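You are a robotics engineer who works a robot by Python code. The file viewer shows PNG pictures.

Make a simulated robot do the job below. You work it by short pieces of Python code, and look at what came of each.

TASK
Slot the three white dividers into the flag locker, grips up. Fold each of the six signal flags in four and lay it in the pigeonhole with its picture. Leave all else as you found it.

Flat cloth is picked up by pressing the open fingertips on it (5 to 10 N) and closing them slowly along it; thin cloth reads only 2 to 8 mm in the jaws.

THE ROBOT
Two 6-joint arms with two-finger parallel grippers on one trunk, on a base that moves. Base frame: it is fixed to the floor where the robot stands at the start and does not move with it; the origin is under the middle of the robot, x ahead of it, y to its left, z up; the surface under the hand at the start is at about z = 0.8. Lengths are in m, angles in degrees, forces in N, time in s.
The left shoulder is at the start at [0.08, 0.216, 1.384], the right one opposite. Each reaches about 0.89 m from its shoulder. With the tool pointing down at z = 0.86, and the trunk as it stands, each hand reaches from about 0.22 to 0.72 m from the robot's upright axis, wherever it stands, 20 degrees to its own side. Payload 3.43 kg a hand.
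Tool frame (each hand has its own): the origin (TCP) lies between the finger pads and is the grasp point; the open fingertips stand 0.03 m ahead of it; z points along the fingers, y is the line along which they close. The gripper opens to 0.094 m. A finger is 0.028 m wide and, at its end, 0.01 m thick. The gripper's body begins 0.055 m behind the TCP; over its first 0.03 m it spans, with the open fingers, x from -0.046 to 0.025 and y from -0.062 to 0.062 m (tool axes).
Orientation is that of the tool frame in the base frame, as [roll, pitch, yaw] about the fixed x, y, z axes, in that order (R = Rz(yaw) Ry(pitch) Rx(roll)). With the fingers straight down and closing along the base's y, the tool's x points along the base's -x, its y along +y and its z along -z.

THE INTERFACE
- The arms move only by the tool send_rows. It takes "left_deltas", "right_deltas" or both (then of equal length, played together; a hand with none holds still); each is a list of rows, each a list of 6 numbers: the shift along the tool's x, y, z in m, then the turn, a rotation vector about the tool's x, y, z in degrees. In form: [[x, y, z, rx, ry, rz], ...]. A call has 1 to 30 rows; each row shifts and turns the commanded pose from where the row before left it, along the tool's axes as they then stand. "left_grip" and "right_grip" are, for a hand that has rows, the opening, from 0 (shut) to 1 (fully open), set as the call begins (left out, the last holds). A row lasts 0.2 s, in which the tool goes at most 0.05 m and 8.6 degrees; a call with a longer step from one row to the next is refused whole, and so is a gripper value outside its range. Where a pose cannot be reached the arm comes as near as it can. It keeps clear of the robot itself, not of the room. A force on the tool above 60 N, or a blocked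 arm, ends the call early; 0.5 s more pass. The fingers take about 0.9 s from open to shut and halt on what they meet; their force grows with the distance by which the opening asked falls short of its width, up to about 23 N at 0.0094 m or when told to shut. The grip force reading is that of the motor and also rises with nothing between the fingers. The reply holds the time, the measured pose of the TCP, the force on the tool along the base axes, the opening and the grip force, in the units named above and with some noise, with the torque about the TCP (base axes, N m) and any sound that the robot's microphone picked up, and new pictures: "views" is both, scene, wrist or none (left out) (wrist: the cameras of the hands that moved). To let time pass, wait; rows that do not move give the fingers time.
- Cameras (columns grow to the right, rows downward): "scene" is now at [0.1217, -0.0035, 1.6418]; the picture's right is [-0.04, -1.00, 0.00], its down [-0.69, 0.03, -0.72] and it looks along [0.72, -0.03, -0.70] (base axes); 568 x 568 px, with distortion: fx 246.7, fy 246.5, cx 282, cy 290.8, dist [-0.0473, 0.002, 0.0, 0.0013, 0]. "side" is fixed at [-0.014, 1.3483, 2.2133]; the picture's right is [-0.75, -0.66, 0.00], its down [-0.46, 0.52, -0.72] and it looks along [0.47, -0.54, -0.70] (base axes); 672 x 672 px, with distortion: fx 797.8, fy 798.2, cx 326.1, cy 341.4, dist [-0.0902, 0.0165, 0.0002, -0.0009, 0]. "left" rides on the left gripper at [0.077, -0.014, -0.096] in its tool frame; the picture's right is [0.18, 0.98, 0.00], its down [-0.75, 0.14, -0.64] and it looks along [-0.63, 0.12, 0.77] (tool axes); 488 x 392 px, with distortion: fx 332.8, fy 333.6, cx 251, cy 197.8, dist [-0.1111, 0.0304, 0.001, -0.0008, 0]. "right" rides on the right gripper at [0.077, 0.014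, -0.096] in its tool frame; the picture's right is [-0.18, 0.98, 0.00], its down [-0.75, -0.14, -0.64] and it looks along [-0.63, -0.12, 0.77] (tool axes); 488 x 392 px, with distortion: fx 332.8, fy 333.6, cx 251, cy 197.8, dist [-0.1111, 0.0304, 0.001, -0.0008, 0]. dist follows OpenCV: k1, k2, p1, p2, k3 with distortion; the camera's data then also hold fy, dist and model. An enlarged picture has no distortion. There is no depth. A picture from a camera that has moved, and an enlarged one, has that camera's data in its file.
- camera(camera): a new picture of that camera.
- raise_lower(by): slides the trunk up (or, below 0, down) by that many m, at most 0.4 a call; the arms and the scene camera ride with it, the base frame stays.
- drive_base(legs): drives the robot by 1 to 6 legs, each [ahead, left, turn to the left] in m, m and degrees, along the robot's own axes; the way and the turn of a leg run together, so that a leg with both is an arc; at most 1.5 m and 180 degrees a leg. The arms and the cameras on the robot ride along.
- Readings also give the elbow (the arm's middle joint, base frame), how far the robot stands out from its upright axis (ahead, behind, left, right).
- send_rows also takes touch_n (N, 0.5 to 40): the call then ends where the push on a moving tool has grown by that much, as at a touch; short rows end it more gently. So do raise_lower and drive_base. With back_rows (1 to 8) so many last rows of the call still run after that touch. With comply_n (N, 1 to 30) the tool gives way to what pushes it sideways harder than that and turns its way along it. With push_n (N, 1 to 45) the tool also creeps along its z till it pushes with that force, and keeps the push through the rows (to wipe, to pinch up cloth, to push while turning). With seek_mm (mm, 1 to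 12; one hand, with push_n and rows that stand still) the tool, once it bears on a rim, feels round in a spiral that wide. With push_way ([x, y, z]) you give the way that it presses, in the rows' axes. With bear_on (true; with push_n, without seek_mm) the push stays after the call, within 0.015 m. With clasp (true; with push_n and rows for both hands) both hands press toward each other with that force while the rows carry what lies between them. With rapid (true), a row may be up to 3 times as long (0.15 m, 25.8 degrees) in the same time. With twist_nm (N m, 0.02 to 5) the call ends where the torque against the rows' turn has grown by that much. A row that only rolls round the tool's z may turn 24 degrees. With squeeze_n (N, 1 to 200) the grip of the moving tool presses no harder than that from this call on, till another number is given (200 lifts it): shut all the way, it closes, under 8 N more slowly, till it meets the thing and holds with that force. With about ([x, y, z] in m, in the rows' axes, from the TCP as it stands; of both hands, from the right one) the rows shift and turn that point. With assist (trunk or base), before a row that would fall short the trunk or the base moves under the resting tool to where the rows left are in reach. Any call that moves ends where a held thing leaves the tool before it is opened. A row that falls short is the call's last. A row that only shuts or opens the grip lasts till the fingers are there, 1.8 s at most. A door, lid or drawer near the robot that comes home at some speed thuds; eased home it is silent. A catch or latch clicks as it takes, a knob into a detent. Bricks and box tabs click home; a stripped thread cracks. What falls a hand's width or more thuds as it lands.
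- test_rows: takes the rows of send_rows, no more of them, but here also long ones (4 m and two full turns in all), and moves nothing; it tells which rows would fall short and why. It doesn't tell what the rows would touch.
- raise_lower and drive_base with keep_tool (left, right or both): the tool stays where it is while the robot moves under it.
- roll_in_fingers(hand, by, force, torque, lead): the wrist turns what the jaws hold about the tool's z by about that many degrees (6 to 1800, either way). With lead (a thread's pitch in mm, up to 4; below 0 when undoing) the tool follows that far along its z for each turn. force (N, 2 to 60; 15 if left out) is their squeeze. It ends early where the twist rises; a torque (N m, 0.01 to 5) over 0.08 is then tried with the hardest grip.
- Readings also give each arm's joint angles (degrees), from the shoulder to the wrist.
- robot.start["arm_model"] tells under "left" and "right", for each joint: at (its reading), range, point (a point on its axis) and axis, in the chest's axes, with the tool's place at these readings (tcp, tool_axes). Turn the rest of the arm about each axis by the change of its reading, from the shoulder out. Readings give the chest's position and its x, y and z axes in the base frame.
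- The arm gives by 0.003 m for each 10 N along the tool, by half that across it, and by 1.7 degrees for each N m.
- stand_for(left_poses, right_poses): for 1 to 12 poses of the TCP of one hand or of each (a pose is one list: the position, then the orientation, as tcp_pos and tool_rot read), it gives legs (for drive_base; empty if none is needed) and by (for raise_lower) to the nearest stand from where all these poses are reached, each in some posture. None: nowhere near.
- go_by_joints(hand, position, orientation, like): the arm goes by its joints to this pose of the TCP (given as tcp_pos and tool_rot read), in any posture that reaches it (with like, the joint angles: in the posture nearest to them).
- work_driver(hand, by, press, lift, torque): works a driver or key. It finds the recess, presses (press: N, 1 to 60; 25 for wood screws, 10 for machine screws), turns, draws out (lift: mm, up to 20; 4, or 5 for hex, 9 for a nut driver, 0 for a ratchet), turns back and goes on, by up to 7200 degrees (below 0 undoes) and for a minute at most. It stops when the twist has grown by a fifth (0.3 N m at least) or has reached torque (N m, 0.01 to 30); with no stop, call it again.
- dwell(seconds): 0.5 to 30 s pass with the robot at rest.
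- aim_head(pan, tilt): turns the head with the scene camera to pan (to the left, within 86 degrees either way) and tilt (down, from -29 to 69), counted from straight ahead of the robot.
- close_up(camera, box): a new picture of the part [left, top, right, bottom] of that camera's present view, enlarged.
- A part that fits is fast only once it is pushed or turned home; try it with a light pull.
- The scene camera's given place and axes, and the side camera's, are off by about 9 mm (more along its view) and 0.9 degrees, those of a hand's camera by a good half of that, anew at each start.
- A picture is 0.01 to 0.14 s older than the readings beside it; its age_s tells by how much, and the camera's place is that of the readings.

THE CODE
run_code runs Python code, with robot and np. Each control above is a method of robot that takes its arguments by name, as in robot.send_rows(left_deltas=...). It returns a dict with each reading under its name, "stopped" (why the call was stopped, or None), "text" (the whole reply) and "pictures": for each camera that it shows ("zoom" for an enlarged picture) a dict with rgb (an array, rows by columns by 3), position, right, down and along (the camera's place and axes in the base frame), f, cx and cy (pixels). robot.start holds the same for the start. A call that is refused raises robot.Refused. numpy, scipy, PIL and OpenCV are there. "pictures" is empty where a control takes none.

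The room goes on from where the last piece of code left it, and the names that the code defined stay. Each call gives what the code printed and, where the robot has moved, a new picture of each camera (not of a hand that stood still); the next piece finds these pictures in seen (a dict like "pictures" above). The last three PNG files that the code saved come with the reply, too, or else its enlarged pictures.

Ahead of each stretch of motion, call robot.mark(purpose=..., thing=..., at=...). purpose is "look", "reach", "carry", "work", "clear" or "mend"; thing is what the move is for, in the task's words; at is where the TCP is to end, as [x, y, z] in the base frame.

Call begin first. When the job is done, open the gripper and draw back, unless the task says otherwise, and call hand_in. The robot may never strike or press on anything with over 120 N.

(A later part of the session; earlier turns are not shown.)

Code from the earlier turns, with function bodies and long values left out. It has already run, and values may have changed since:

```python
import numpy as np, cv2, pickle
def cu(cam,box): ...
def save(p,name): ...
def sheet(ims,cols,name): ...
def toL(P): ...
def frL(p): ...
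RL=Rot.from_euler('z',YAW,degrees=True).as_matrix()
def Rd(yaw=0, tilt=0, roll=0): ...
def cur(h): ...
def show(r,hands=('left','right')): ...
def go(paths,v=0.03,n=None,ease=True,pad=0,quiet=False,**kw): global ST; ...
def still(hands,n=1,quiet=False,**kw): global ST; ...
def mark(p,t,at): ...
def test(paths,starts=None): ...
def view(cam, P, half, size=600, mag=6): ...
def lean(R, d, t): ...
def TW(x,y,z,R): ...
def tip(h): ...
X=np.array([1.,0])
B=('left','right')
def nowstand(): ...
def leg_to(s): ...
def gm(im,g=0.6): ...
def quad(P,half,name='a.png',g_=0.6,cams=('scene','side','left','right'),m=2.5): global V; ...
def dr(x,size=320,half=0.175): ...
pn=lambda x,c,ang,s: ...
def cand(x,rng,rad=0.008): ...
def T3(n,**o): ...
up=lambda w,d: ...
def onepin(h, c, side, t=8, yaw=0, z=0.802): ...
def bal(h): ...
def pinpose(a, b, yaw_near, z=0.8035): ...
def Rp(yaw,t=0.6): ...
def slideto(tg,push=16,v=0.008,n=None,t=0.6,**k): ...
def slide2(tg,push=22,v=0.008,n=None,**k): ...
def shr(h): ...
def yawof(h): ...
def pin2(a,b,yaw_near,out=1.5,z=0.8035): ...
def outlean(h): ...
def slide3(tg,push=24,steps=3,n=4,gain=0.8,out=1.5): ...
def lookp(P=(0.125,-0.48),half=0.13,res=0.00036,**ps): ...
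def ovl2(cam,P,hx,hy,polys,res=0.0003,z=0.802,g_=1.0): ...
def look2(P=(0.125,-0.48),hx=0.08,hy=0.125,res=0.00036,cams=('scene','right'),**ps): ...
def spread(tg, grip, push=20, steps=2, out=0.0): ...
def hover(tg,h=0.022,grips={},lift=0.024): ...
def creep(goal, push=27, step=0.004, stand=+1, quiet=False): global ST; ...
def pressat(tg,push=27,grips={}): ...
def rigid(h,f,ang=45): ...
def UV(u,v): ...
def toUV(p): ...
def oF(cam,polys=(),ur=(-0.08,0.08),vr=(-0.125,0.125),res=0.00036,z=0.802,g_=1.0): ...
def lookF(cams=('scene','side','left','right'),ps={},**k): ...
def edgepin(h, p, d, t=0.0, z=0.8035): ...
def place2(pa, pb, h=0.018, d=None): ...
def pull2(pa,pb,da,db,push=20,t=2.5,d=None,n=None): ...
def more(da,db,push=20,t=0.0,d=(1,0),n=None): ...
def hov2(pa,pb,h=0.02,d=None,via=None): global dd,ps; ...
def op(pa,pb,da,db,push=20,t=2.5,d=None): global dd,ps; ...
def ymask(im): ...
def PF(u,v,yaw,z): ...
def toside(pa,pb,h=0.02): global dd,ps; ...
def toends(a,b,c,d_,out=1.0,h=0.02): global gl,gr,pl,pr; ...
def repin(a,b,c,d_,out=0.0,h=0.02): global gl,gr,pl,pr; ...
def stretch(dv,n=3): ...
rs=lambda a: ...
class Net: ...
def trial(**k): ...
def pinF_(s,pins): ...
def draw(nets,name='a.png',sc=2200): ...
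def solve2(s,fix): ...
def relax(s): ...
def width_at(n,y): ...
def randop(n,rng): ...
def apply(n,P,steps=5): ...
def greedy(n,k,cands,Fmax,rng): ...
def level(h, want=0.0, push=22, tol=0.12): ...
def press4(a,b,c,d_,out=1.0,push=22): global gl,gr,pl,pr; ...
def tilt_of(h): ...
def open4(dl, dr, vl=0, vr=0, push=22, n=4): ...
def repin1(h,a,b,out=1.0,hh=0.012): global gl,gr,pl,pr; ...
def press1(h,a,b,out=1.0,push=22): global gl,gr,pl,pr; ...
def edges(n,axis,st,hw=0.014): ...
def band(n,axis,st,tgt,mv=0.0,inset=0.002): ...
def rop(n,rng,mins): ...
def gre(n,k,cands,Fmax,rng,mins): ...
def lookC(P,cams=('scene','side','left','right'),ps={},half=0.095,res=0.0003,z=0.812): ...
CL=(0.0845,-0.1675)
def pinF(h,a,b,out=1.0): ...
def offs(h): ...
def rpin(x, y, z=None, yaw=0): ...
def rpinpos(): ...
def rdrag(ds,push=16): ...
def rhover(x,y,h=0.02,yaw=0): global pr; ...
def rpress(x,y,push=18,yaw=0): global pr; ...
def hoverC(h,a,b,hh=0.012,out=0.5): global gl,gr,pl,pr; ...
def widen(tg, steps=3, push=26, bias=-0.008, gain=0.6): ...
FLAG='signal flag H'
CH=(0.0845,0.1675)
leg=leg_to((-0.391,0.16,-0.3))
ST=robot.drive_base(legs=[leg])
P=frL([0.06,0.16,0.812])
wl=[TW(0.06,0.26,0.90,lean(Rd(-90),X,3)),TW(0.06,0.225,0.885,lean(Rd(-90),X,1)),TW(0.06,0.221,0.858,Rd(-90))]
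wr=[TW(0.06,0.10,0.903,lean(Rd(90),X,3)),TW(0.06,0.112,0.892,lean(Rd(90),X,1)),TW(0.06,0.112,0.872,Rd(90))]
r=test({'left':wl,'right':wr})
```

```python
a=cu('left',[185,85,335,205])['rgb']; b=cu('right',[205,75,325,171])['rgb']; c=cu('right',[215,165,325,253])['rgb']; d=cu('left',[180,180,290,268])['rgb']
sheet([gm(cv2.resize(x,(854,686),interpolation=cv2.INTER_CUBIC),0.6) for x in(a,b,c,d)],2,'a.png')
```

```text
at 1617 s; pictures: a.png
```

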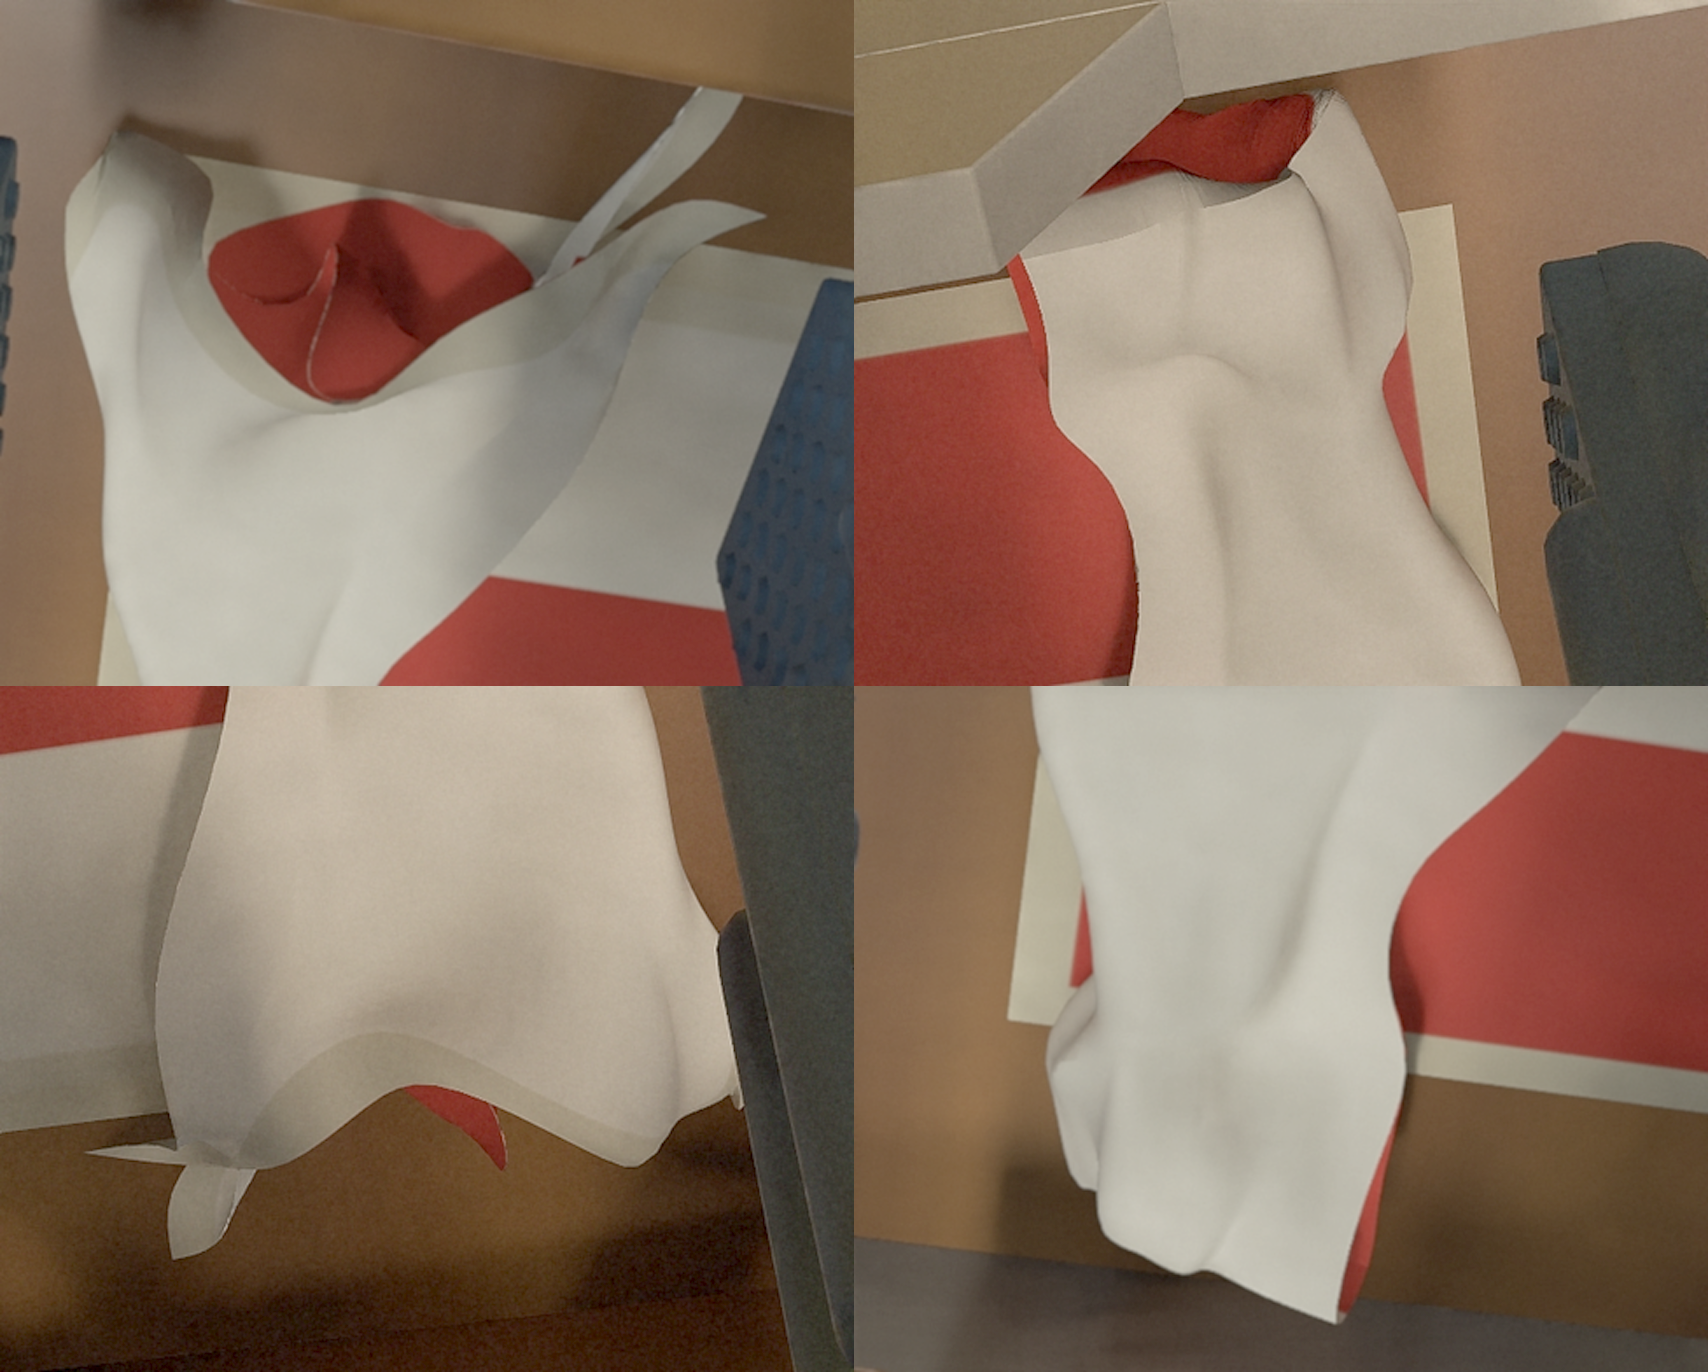

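```python
wp=TW(0.0985,0.2165,0.8125,Rd(0))
wl=[TW(0.068,0.216,0.868,Rd(-70)),TW(0.085,0.2145,0.868,Rd(-30)),TW(0.096,0.2155,0.85,Rd(0)),up(wp,0.016)]
wr=[TW(0.058,0.108,0.895,lean(Rd(90),X,2)),TW(0.055,0.075,0.903,lean(Rd(90),X,4)),TW(0.05,0.05,0.905,lean(Rd(90),X,4)),TW(0.05,0.035,0.905,lean(Rd(90),X,4))]
r=test({'left':wl,'right':wr})
if r['text'].startswith('every'):
    mark('mend',FLAG,toL(wp[0]))
    go({'right':wr[:2]},v=0.02,quiet=True)
    go({'left':wl,'right':[TW(0.054,0.062,0.904,lean(Rd(90),X,4))]+[wr[2],TW(0.05,0.042,0.905,lean(Rd(90),X,4)),wr[3]]},v=0.025,left_grip=0.28)
    lookC(CH,cams=('scene','left','right'),ps={'left':wp})
    save(gm(cv2.resize(robot.camera(camera='left')['pictures']['left']['rgb'],(976,784),interpolation=cv2.INTER_CUBIC),0.75),'a.png')
```

```text
every row is in reach
t=1622.6 stop=None H=1.396 base=[0.4083, 0.8169, -3.1]
 left L=[0.098  0.216  0.8585] rot=[180.0, 0.1, 176.8] F=[-0.3, 0.9, -0.9] gap=0.0264 gf=0.1 J=[-22.5, 14.1, 0.0, 84.4, 0.0, -98.4, 22.4]
 right L=[0.048  0.0348 0.9355] rot=[-175.9, 0.0, -93.1] F=[2.4, 2.8, 0.7] gap=0.0470 gf=0.0 J=[-13.1, 2.5, 0.0, 113.2, -1.0, -111.8, -77.4]
left joints allow a turn about the tool's z of: [190.0, -150.0]
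right joints allow a turn about the tool's z of: [250.0, -90.0]
at 1623 s; pictures: scene, right, left, side, b.png, a.png
```

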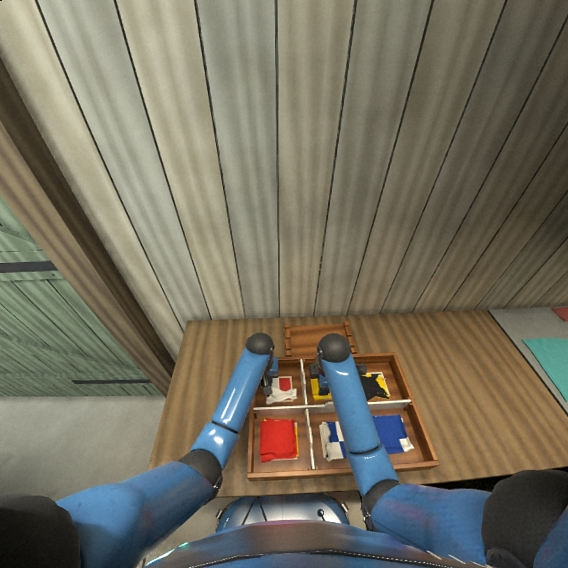

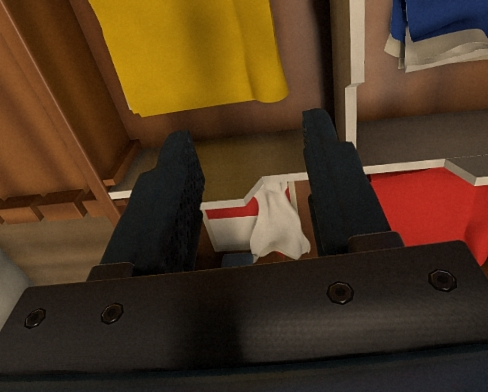

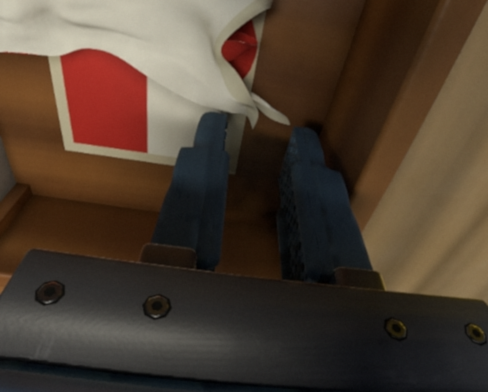

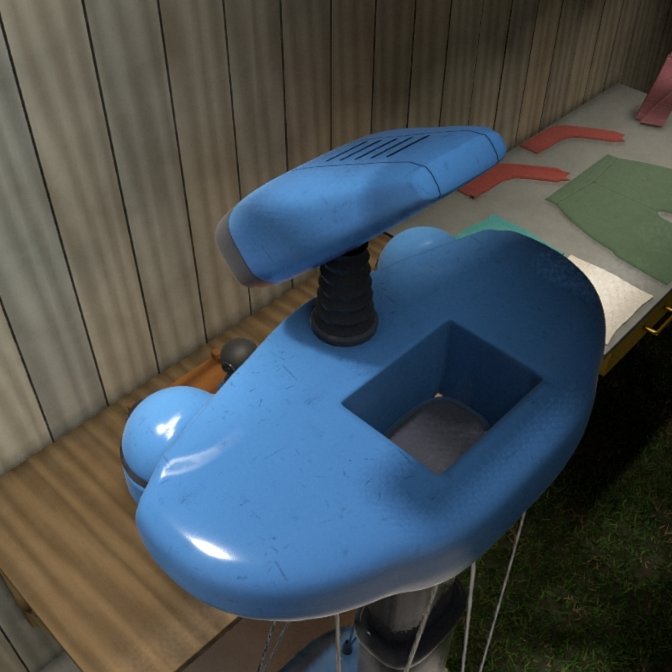

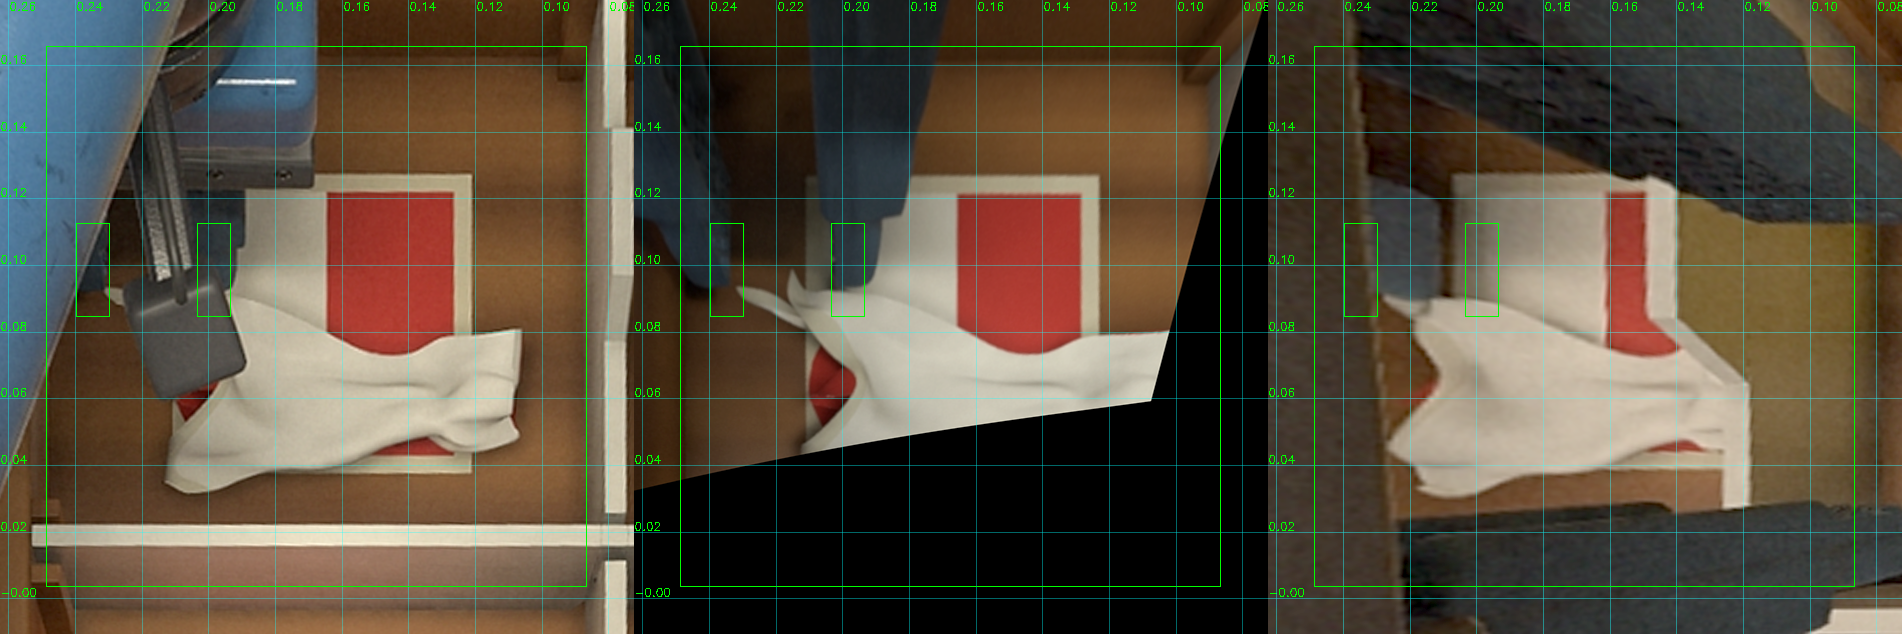

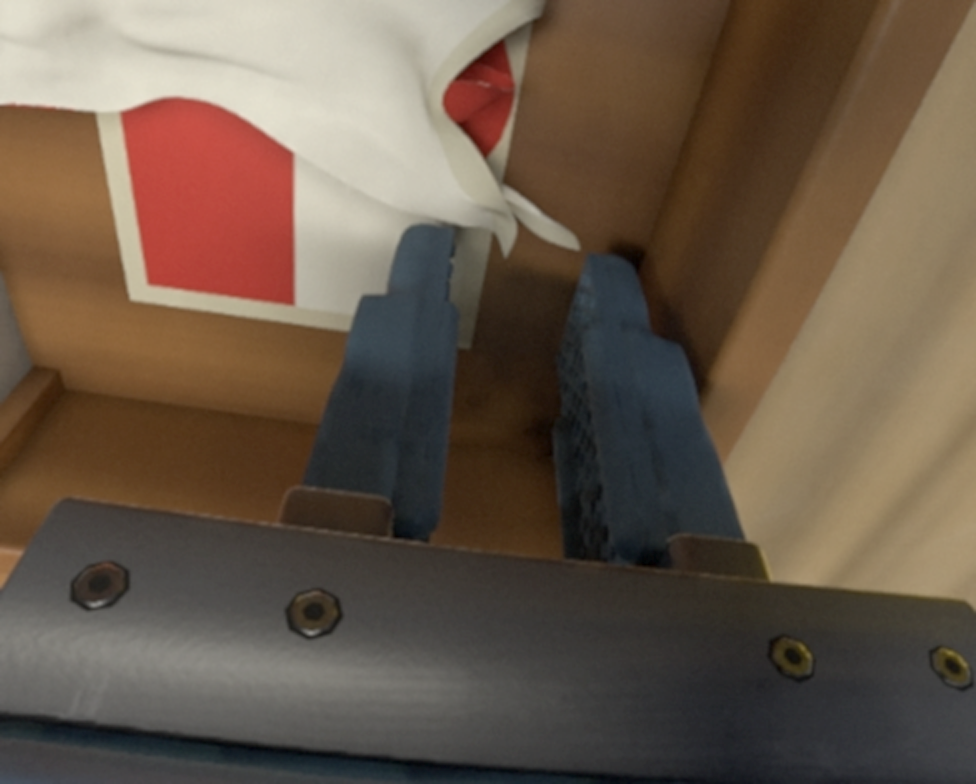

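```python
wp=TW(0.0945,0.2165,0.8125,Rd(0))
mark('mend',FLAG,toL(wp[0]))
go({'left':[wp]},v=0.008,quiet=True)
still(['left'],4,push_n=7,quiet=True); print(ST['left_ft_force'],tip('left'))
still(['left'],6,push_n=7,left_grip=0,squeeze_n=7.5)
p,R=cur('left')
mark('mend',FLAG,[0.09,0.205,0.89])
go({'left':[(p+[0,0,0.012],R),(p+RL@np.array([-0.006,-0.012,0.055]),R)]},v=0.012,squeeze_n=20)
quad([0.07,0.18,0.835],0.09,cams=('scene','left','right'),m=1.2)
```

```text
[-1.9, 2.2, 9.2] [0.095  0.2167 0.8101]
t=1628.4 stop=None H=1.396 base=[0.4083, 0.8169, -3.1]
 left L=[0.0951 0.216  0.8403] rot=[-179.6, 0.3, 176.7] F=[0.2, 0.7, 7.2] gap=0.0018 gf=7.1 J=[-22.4, 13.5, 0.0, 81.8, 0.3, -95.0, 22.3]
left_mean force: [0.17, 0.59, 7.18]
right_mean force: [2.68, 1.5, 0.87]
left joints allow a turn about the tool's z of: [190.0, -150.0]
t=1630.1 stop=None H=1.396 base=[0.4083, 0.8169, -3.1]
 left L=[0.0889 0.2054 0.8913] rot=[-179.6, 0.3, 176.7] F=[2.3, 1.6, -2.9] gap=0.0016 gf=22.9 J=[-24.1, 13.7, 0.0, 90.9, 0.3, -104.1, 24.0]
left joints allow a turn about the tool's z of: [190.0, -140.0]
at 1630 s; pictures: scene, left, side, a.png
```

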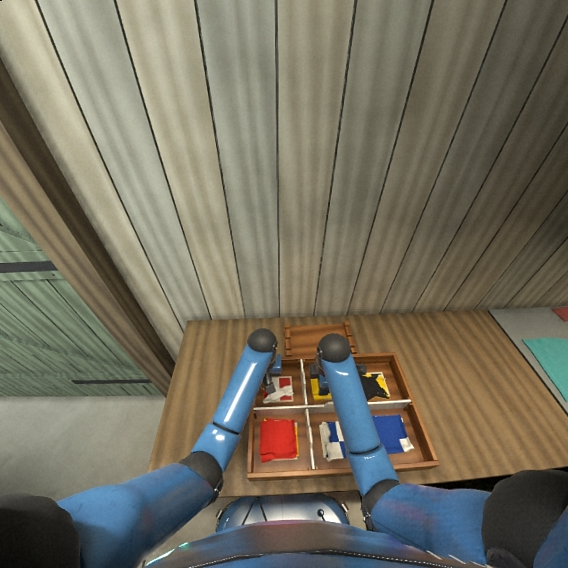

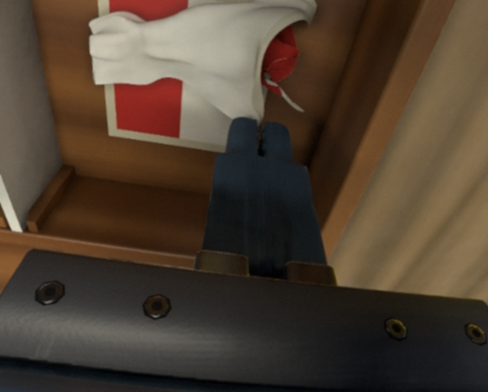

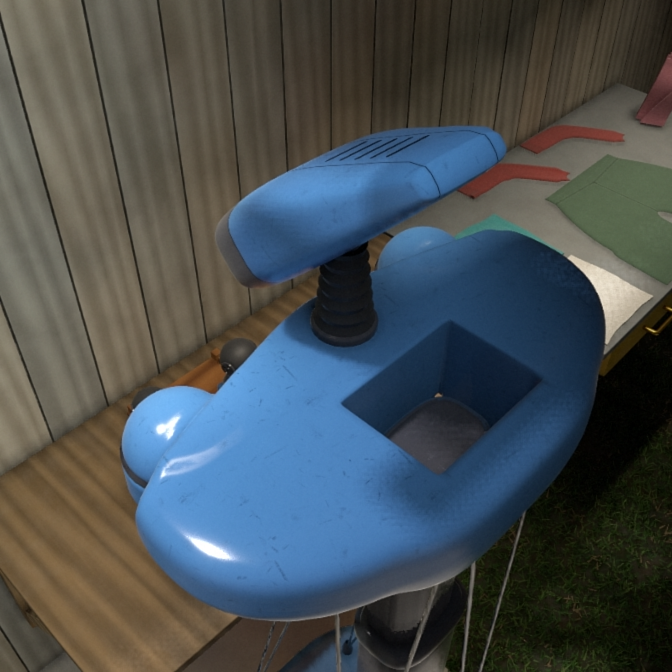

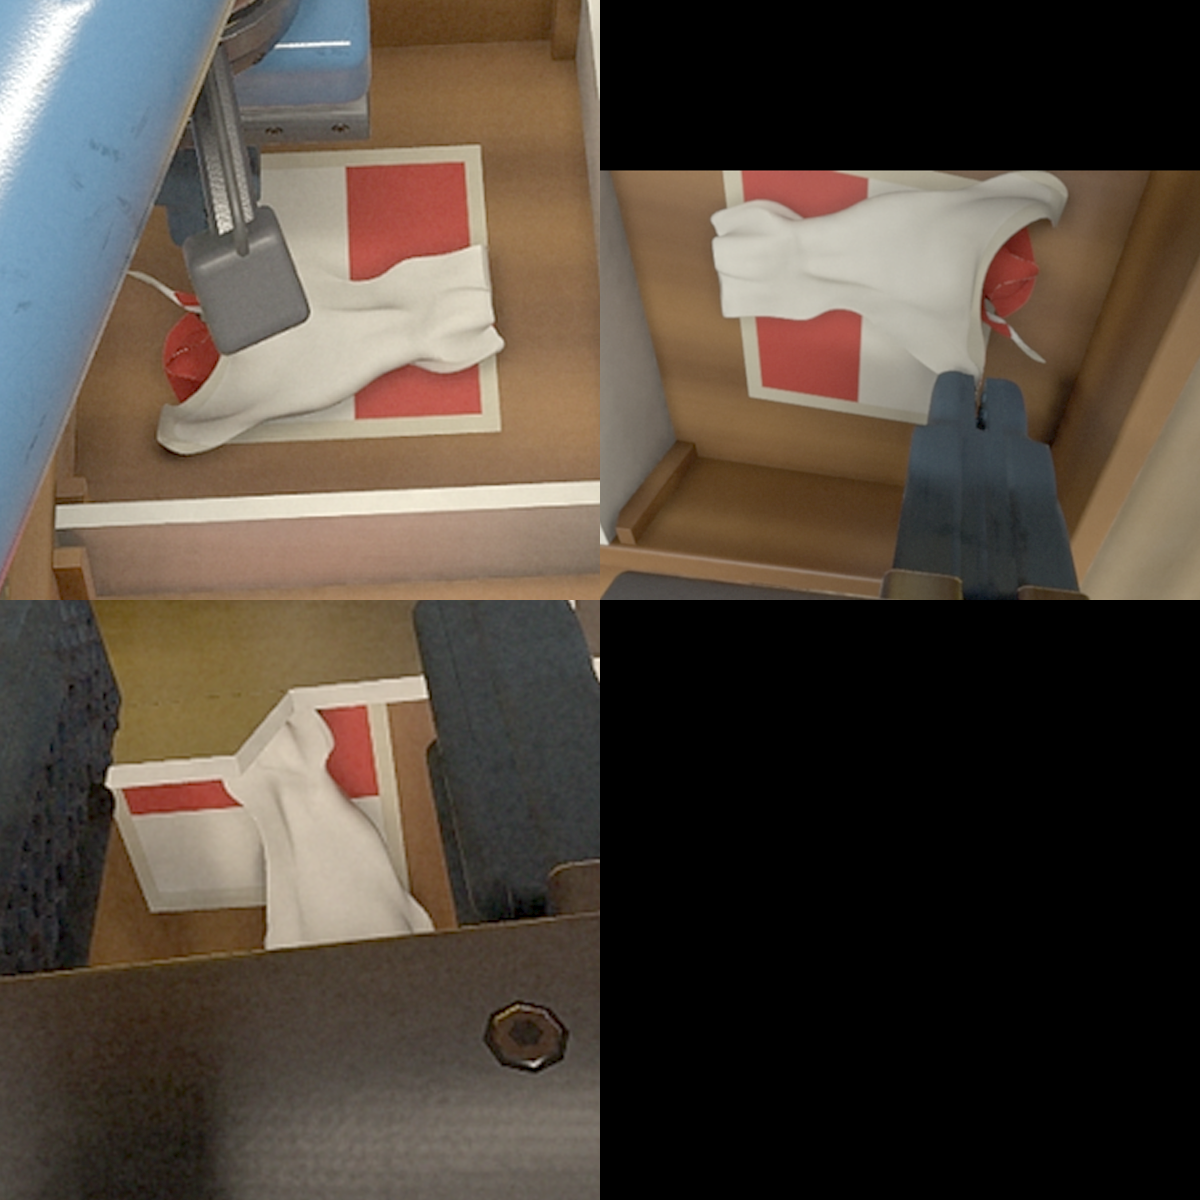

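```python
mark('mend',FLAG,[0.10,0.215,0.848])
go({'left':[TW(0.096,0.212,0.835,Rd(0)),TW(0.101,0.216,0.817,Rd(0))]},v=0.012,quiet=True)
still(['left'],2,left_grip=0.14,squeeze_n=200,quiet=True)
wp=TW(0.03,0.207,0.8125,Rd(0)); mark('mend',FLAG,toL(wp[0]))
go({'left':[TW(0.101,0.216,0.838,Rd(0))]},v=0.012,quiet=True)
go({'left':[TW(0.075,0.212,0.853,Rd(0)),up(wp,0.035)]},v=0.02,left_grip=0.34)
lookC(CH,cams=('scene','left','right'),ps={'left':wp})
save(gm(cv2.resize(robot.camera(camera='left')['pictures']['left']['rgb'],(976,784),interpolation=cv2.INTER_CUBIC),0.75),'a.png')
```

```text
t=1635.4 stop=None H=1.396 base=[0.4084, 0.8169, -3.1]
 left L=[0.0308 0.2072 0.8776] rot=[-180.0, -0.2, 176.7] F=[1.5, 0.7, -0.5] gap=0.0316 gf=0.1 J=[-27.5, 5.4, 0.0, 99.2, 0.1, -104.8, 27.3]
left joints allow a turn about the tool's z of: [200.0, -140.0]
at 1635 s; pictures: scene, left, side, b.png, a.png
```

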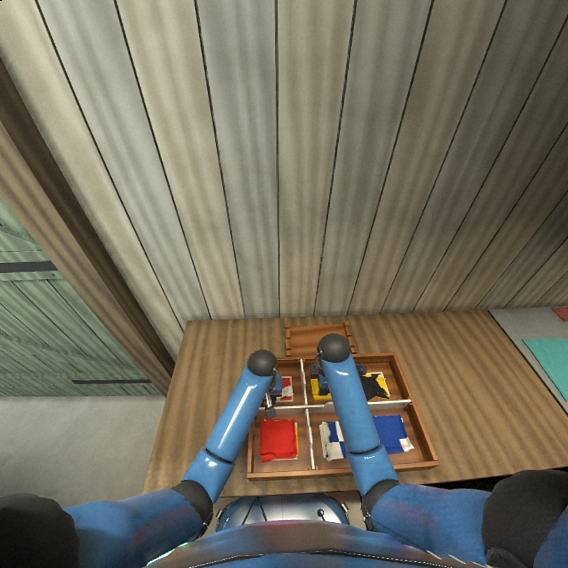

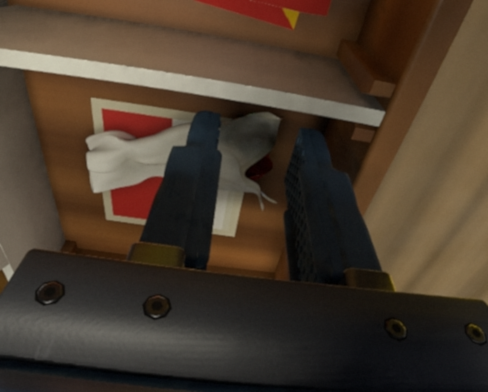

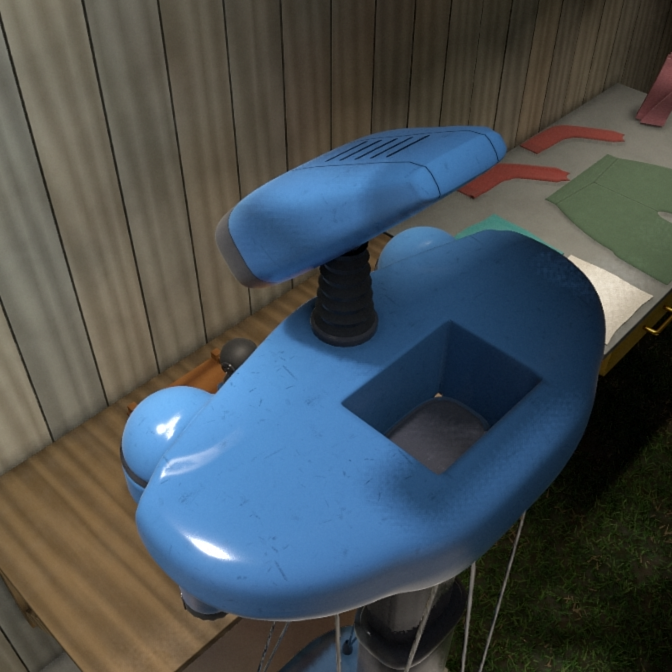

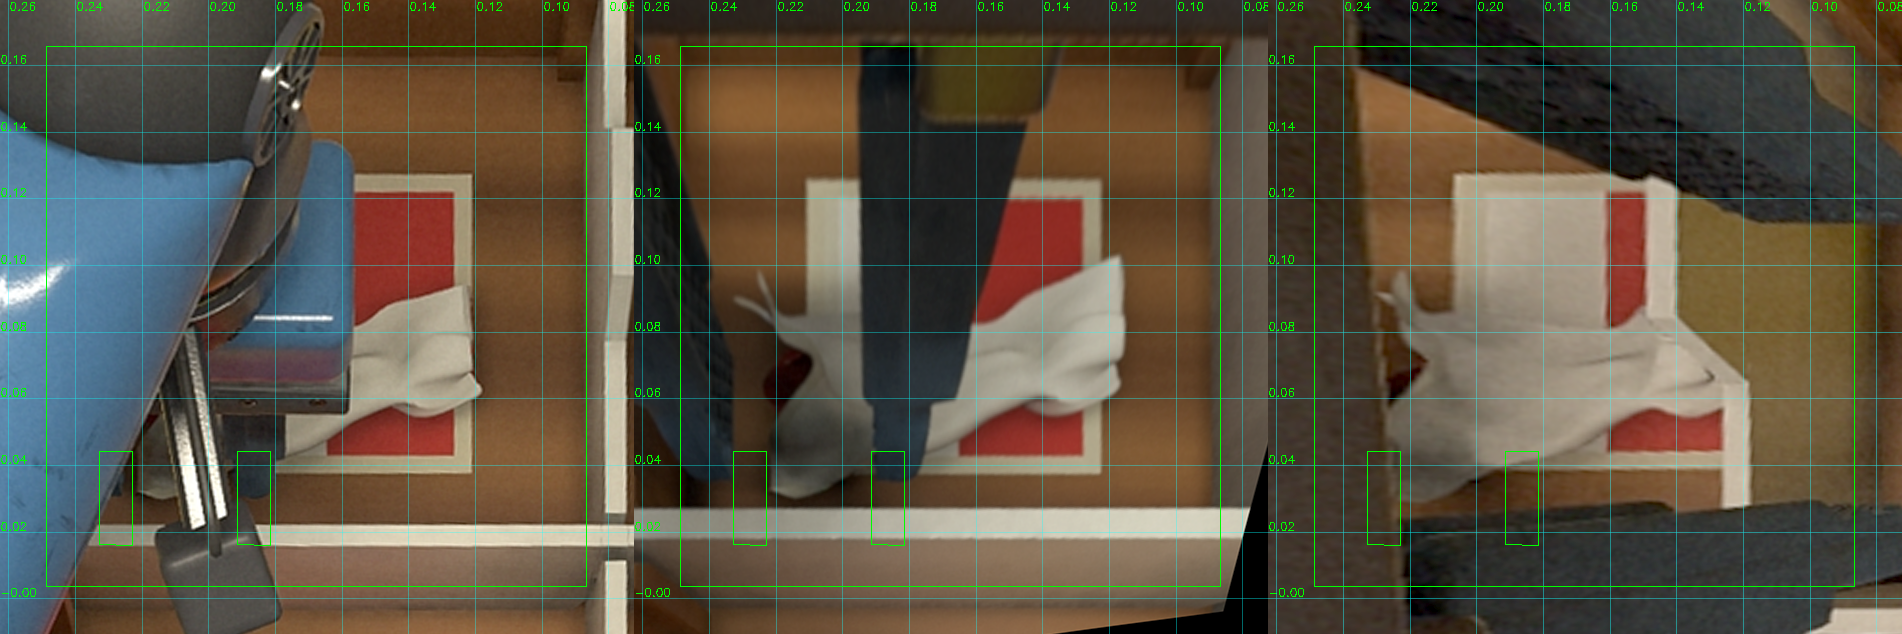

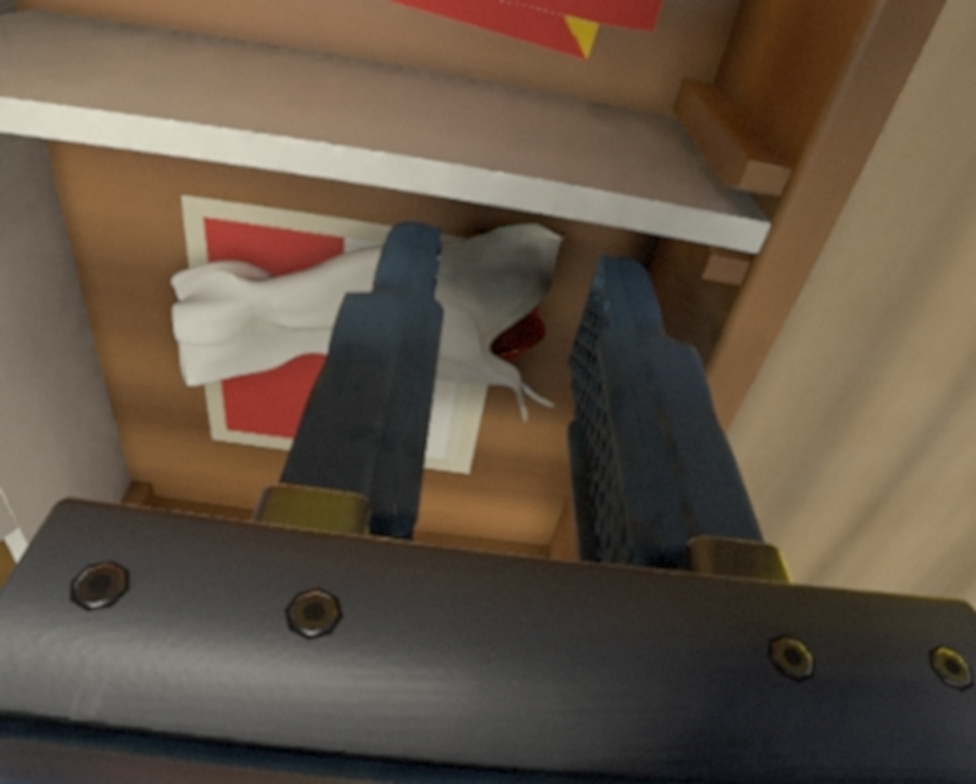

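```python
wp=TW(0.031,0.2115,0.8125,Rd(0))
mark('mend',FLAG,toL(wp[0]))
go({'left':[up(wp,0.012),wp]},v=0.01,quiet=True,left_grip=0.29)
still(['left'],4,push_n=7,quiet=True); print(ST['left_ft_force'],tip('left'))
still(['left'],6,push_n=7,left_grip=0,squeeze_n=7.5)
p,R=cur('left')
mark('mend',FLAG,[0.05,0.20,0.93])
go({'left':[(p+[0,0,0.012],R),TW(0.04,0.203,0.86,Rd(0)),TW(0.052,0.195,0.90,lean(Rd(0),X,3))]},v=0.014,squeeze_n=20)
quad([0.06,0.18,0.85],0.09,cams=('scene','left','right'),m=1.2)
```

```text
[-2.0, 3.2, 8.6] [0.0316 0.211  0.8099]
t=1641.4 stop=None H=1.396 base=[0.4083, 0.8169, -3.1]
 left L=[0.0318 0.2099 0.8399] rot=[-179.8, 0.2, 176.8] F=[-0.7, -1.0, 7.4] gap=0.0020 gf=6.9 J=[-27.0, 4.7, 0.0, 93.3, 0.1, -97.6, 27.0]
left_mean force: [-0.65, -1.21, 7.13]
right_mean force: [3.24, 1.5, 0.98]
left joints allow a turn about the tool's z of: [200.0, -140.0]
t=1643.7 stop=None H=1.396 base=[0.4083, 0.8169, -3.0]
 left L=[0.0496 0.1964 0.9261] rot=[179.6, 2.9, 177.3] F=[1.9, 2.1, -1.1] gap=0.0018 gf=22.8 J=[-28.5, 8.9, 0.0, 103.6, -1.8, -110.2, 28.3]
left joints allow a turn about the tool's z of: [200.0, -140.0]
at 1644 s; pictures: scene, left, side, a.png
```

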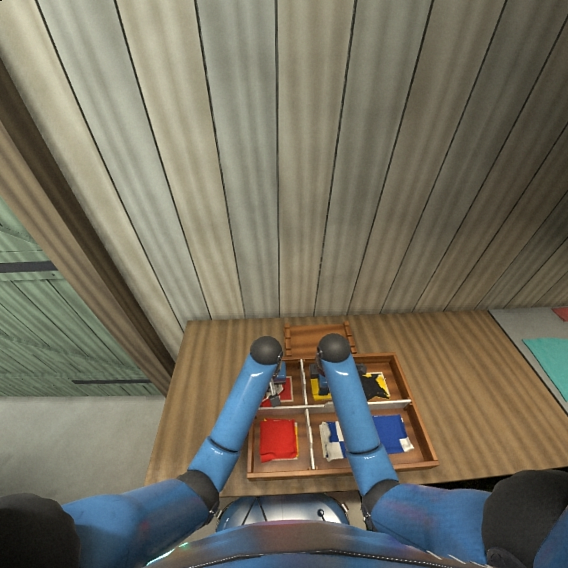

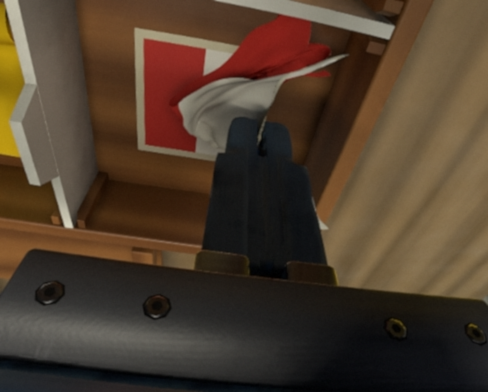

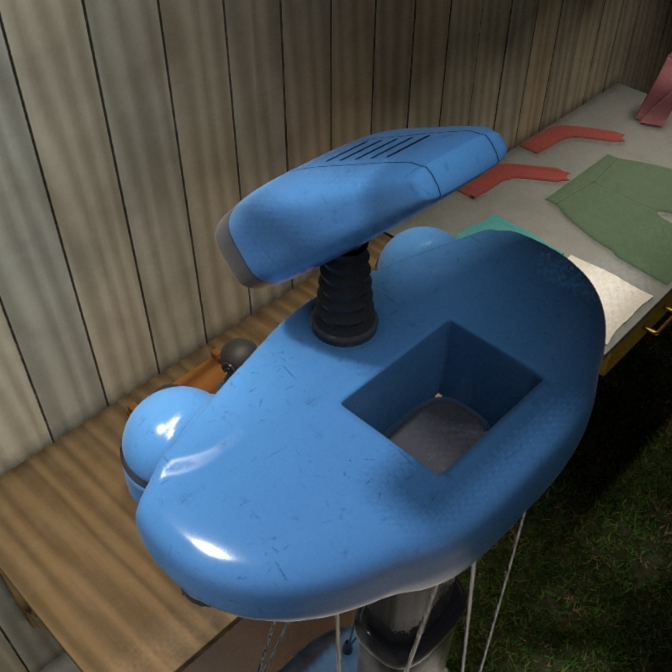

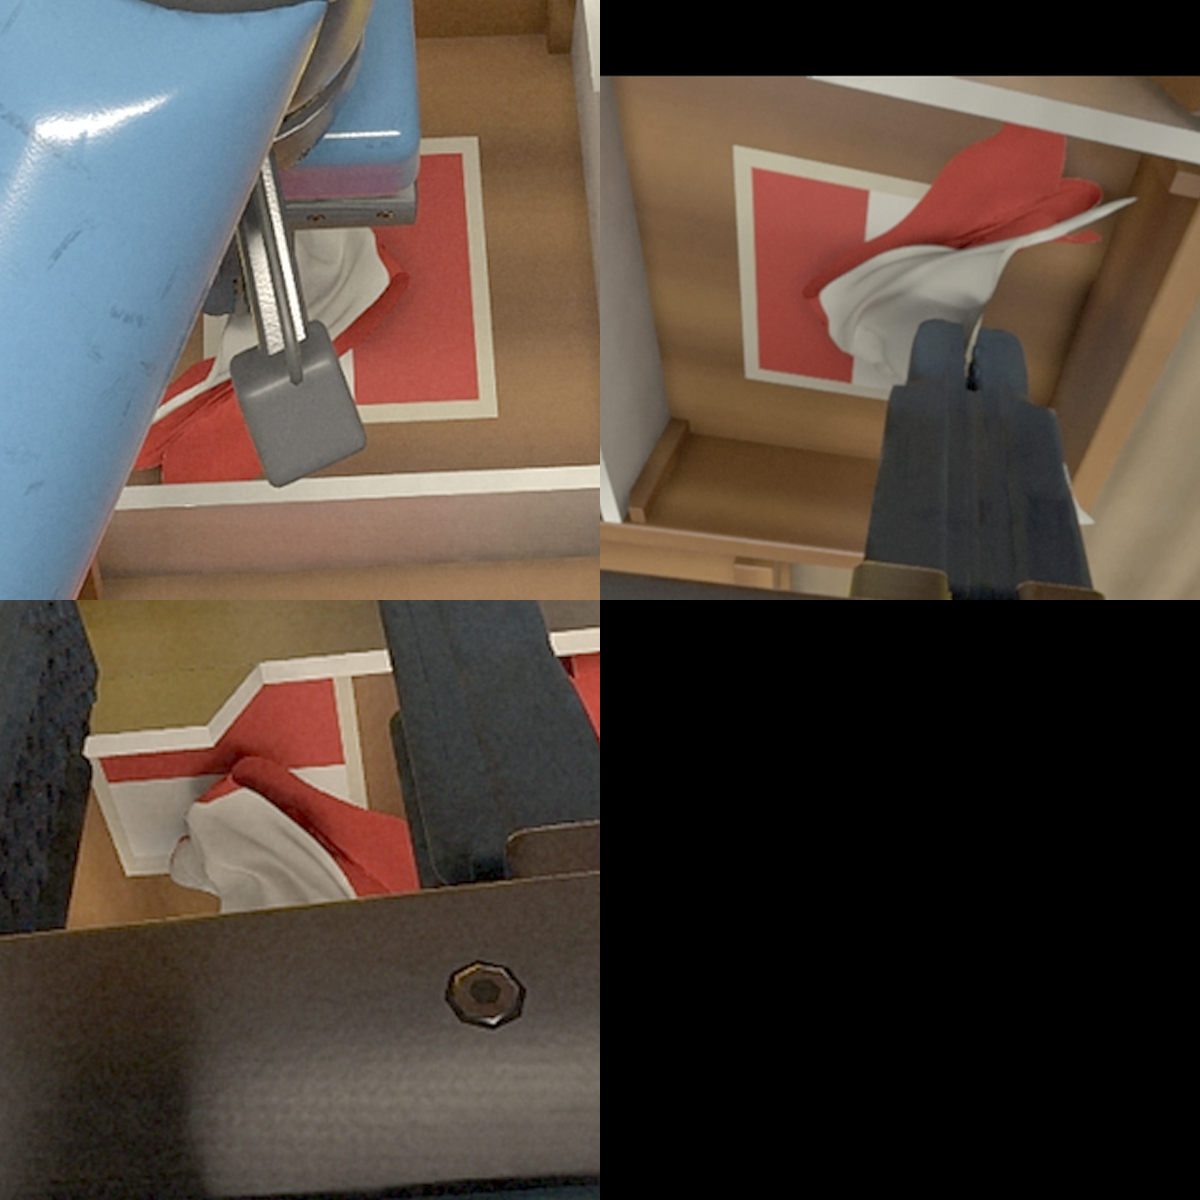

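```python
mark('mend',FLAG,[0.05,0.33,1.08])
ST=robot.raise_lower(by=0.13); show(ST)
w=[TW(0.052,0.25,1.05,lean(Rd(0),X,6)),TW(0.05,0.335,1.05,lean(Rd(0),X,6))]
r=test({'left':w})
if r['text'].startswith('every'): go({'left':w},v=0.018)
quad([0.05,0.335,0.95],0.14,cams=('scene','side','left','right'),m=1.0)
```

```text
t=1646.0 stop=None H=1.508 base=[0.4083, 0.8169, -3.1]
 left L=[0.0502 0.1961 1.0376] rot=[179.6, 2.9, 177.3] F=[-0.4, -0.6, -3.1] gap=0.0018 gf=23.4 J=[-28.5, 9.0, 0.0, 103.5, -1.8, -110.0, 28.3]
 right L=[0.0481 0.0347 1.0473] rot=[-176.0, 0.0, -93.1] F=[1.0, 1.0, -0.8] gap=0.0470 gf=0.0 J=[-13.1, 2.5, 0.0, 113.2, -1.0, -111.8, -77.4]
right hand out of reach, approached as far as the arm can: row 1
left hand would fall short: row 2 (row 2: joint 5 at its end (1 is at the shoulder); short by 0.021 m and 0.0 degrees; no clear posture reaches the last pose from here; it does with the base 0.0 m ahead and 0.1 to the left; it does with the tool turned by [-15.0, 1.0, -2.0] degrees about the base axes; with assist the robot looks for a place from which the rows are in reach)
at 1647 s; pictures: scene, right, left, side, a.png
```

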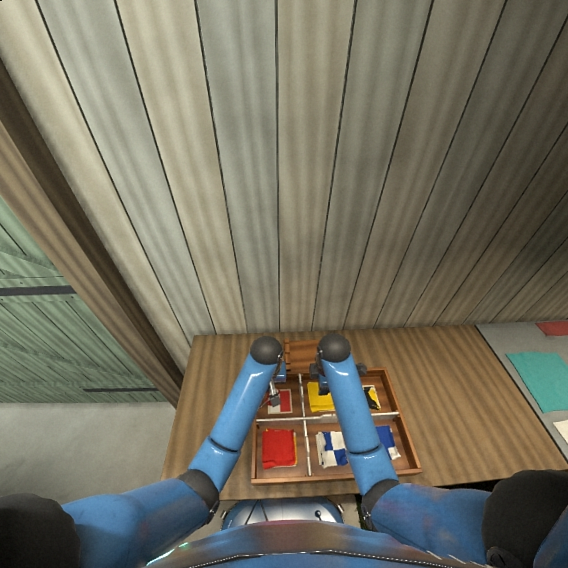

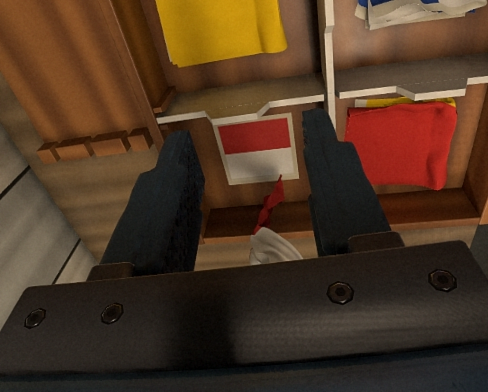

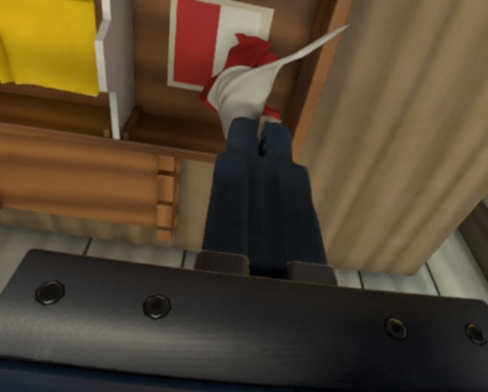

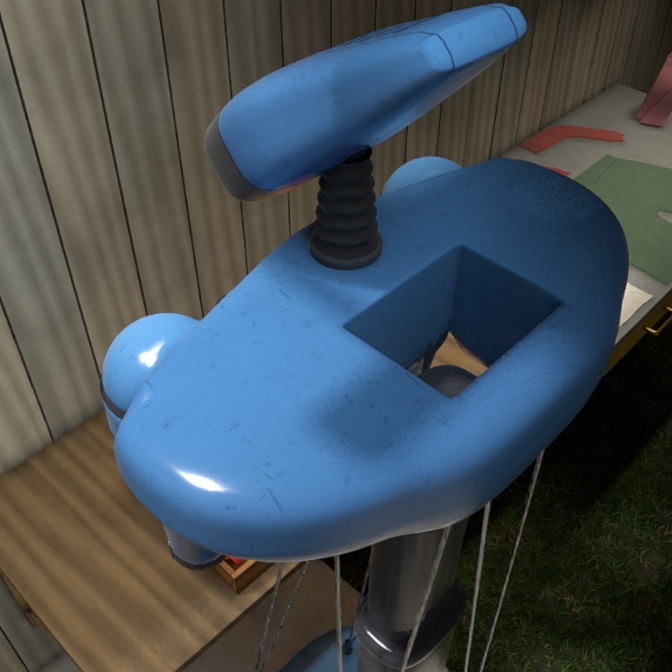

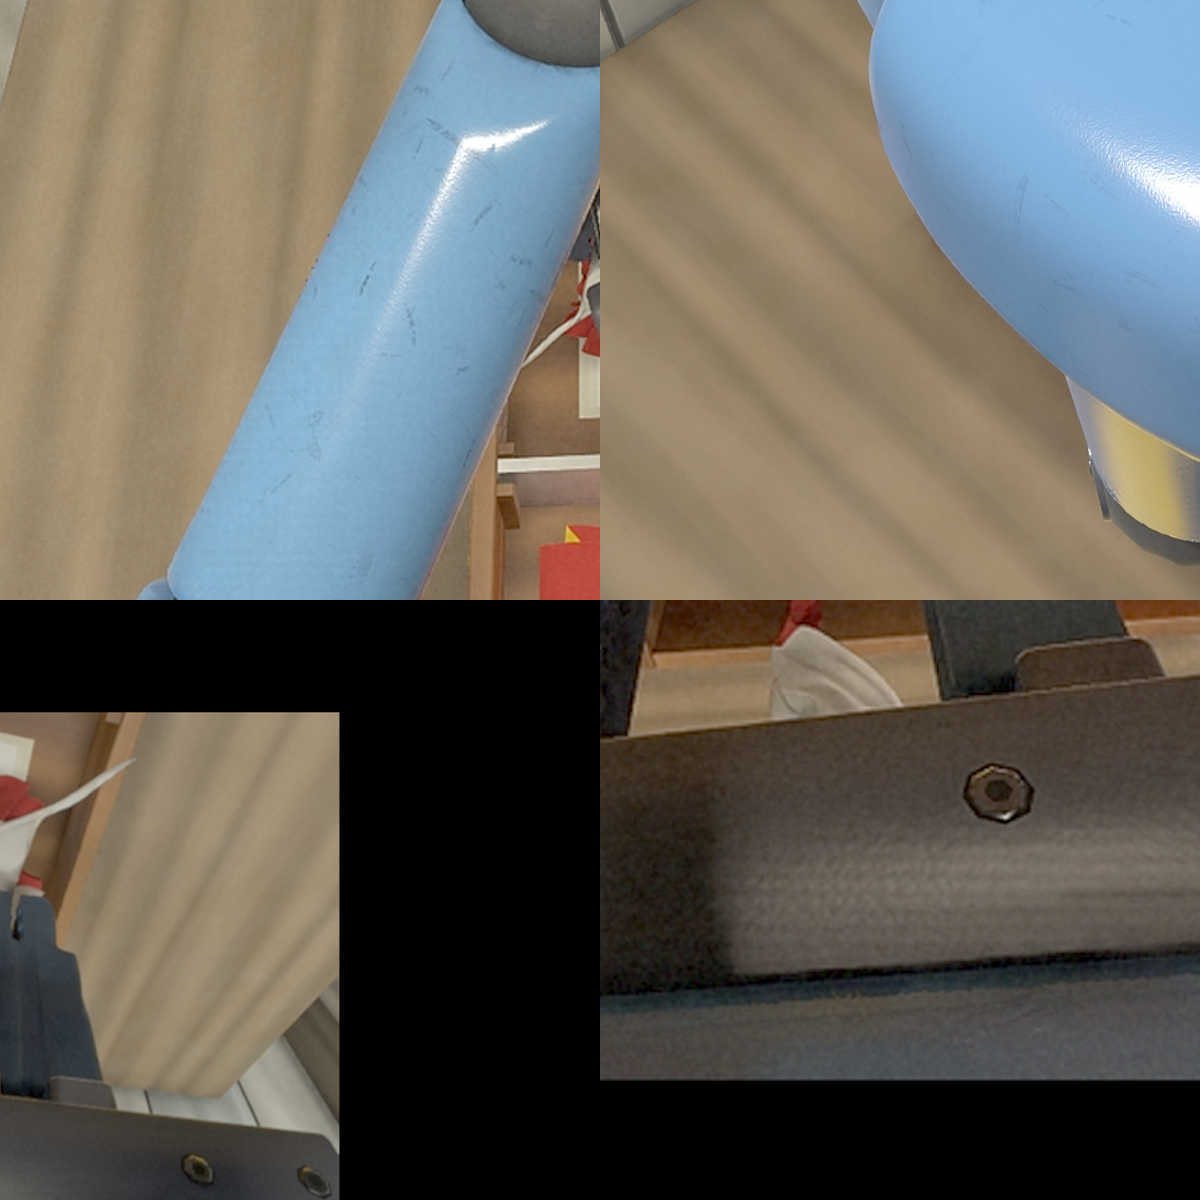

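```python
a=cu('left',[170,10,370,171])['rgb']; b=cu('right',[200,160,340,272])['rgb']; c=view('scene',frL([0.05,0.196,0.92]),0.1,686,6)['rgb']
sheet([gm(cv2.resize(a,(854,686),interpolation=cv2.INTER_CUBIC),0.6),gm(cv2.resize(b,(854,686),interpolation=cv2.INTER_CUBIC),0.6),np.pad(gm(c,0.7),((0,0),(0,168),(0,0)))],2,'a.png')
```

```text
at 1648 s; pictures: a.png
```

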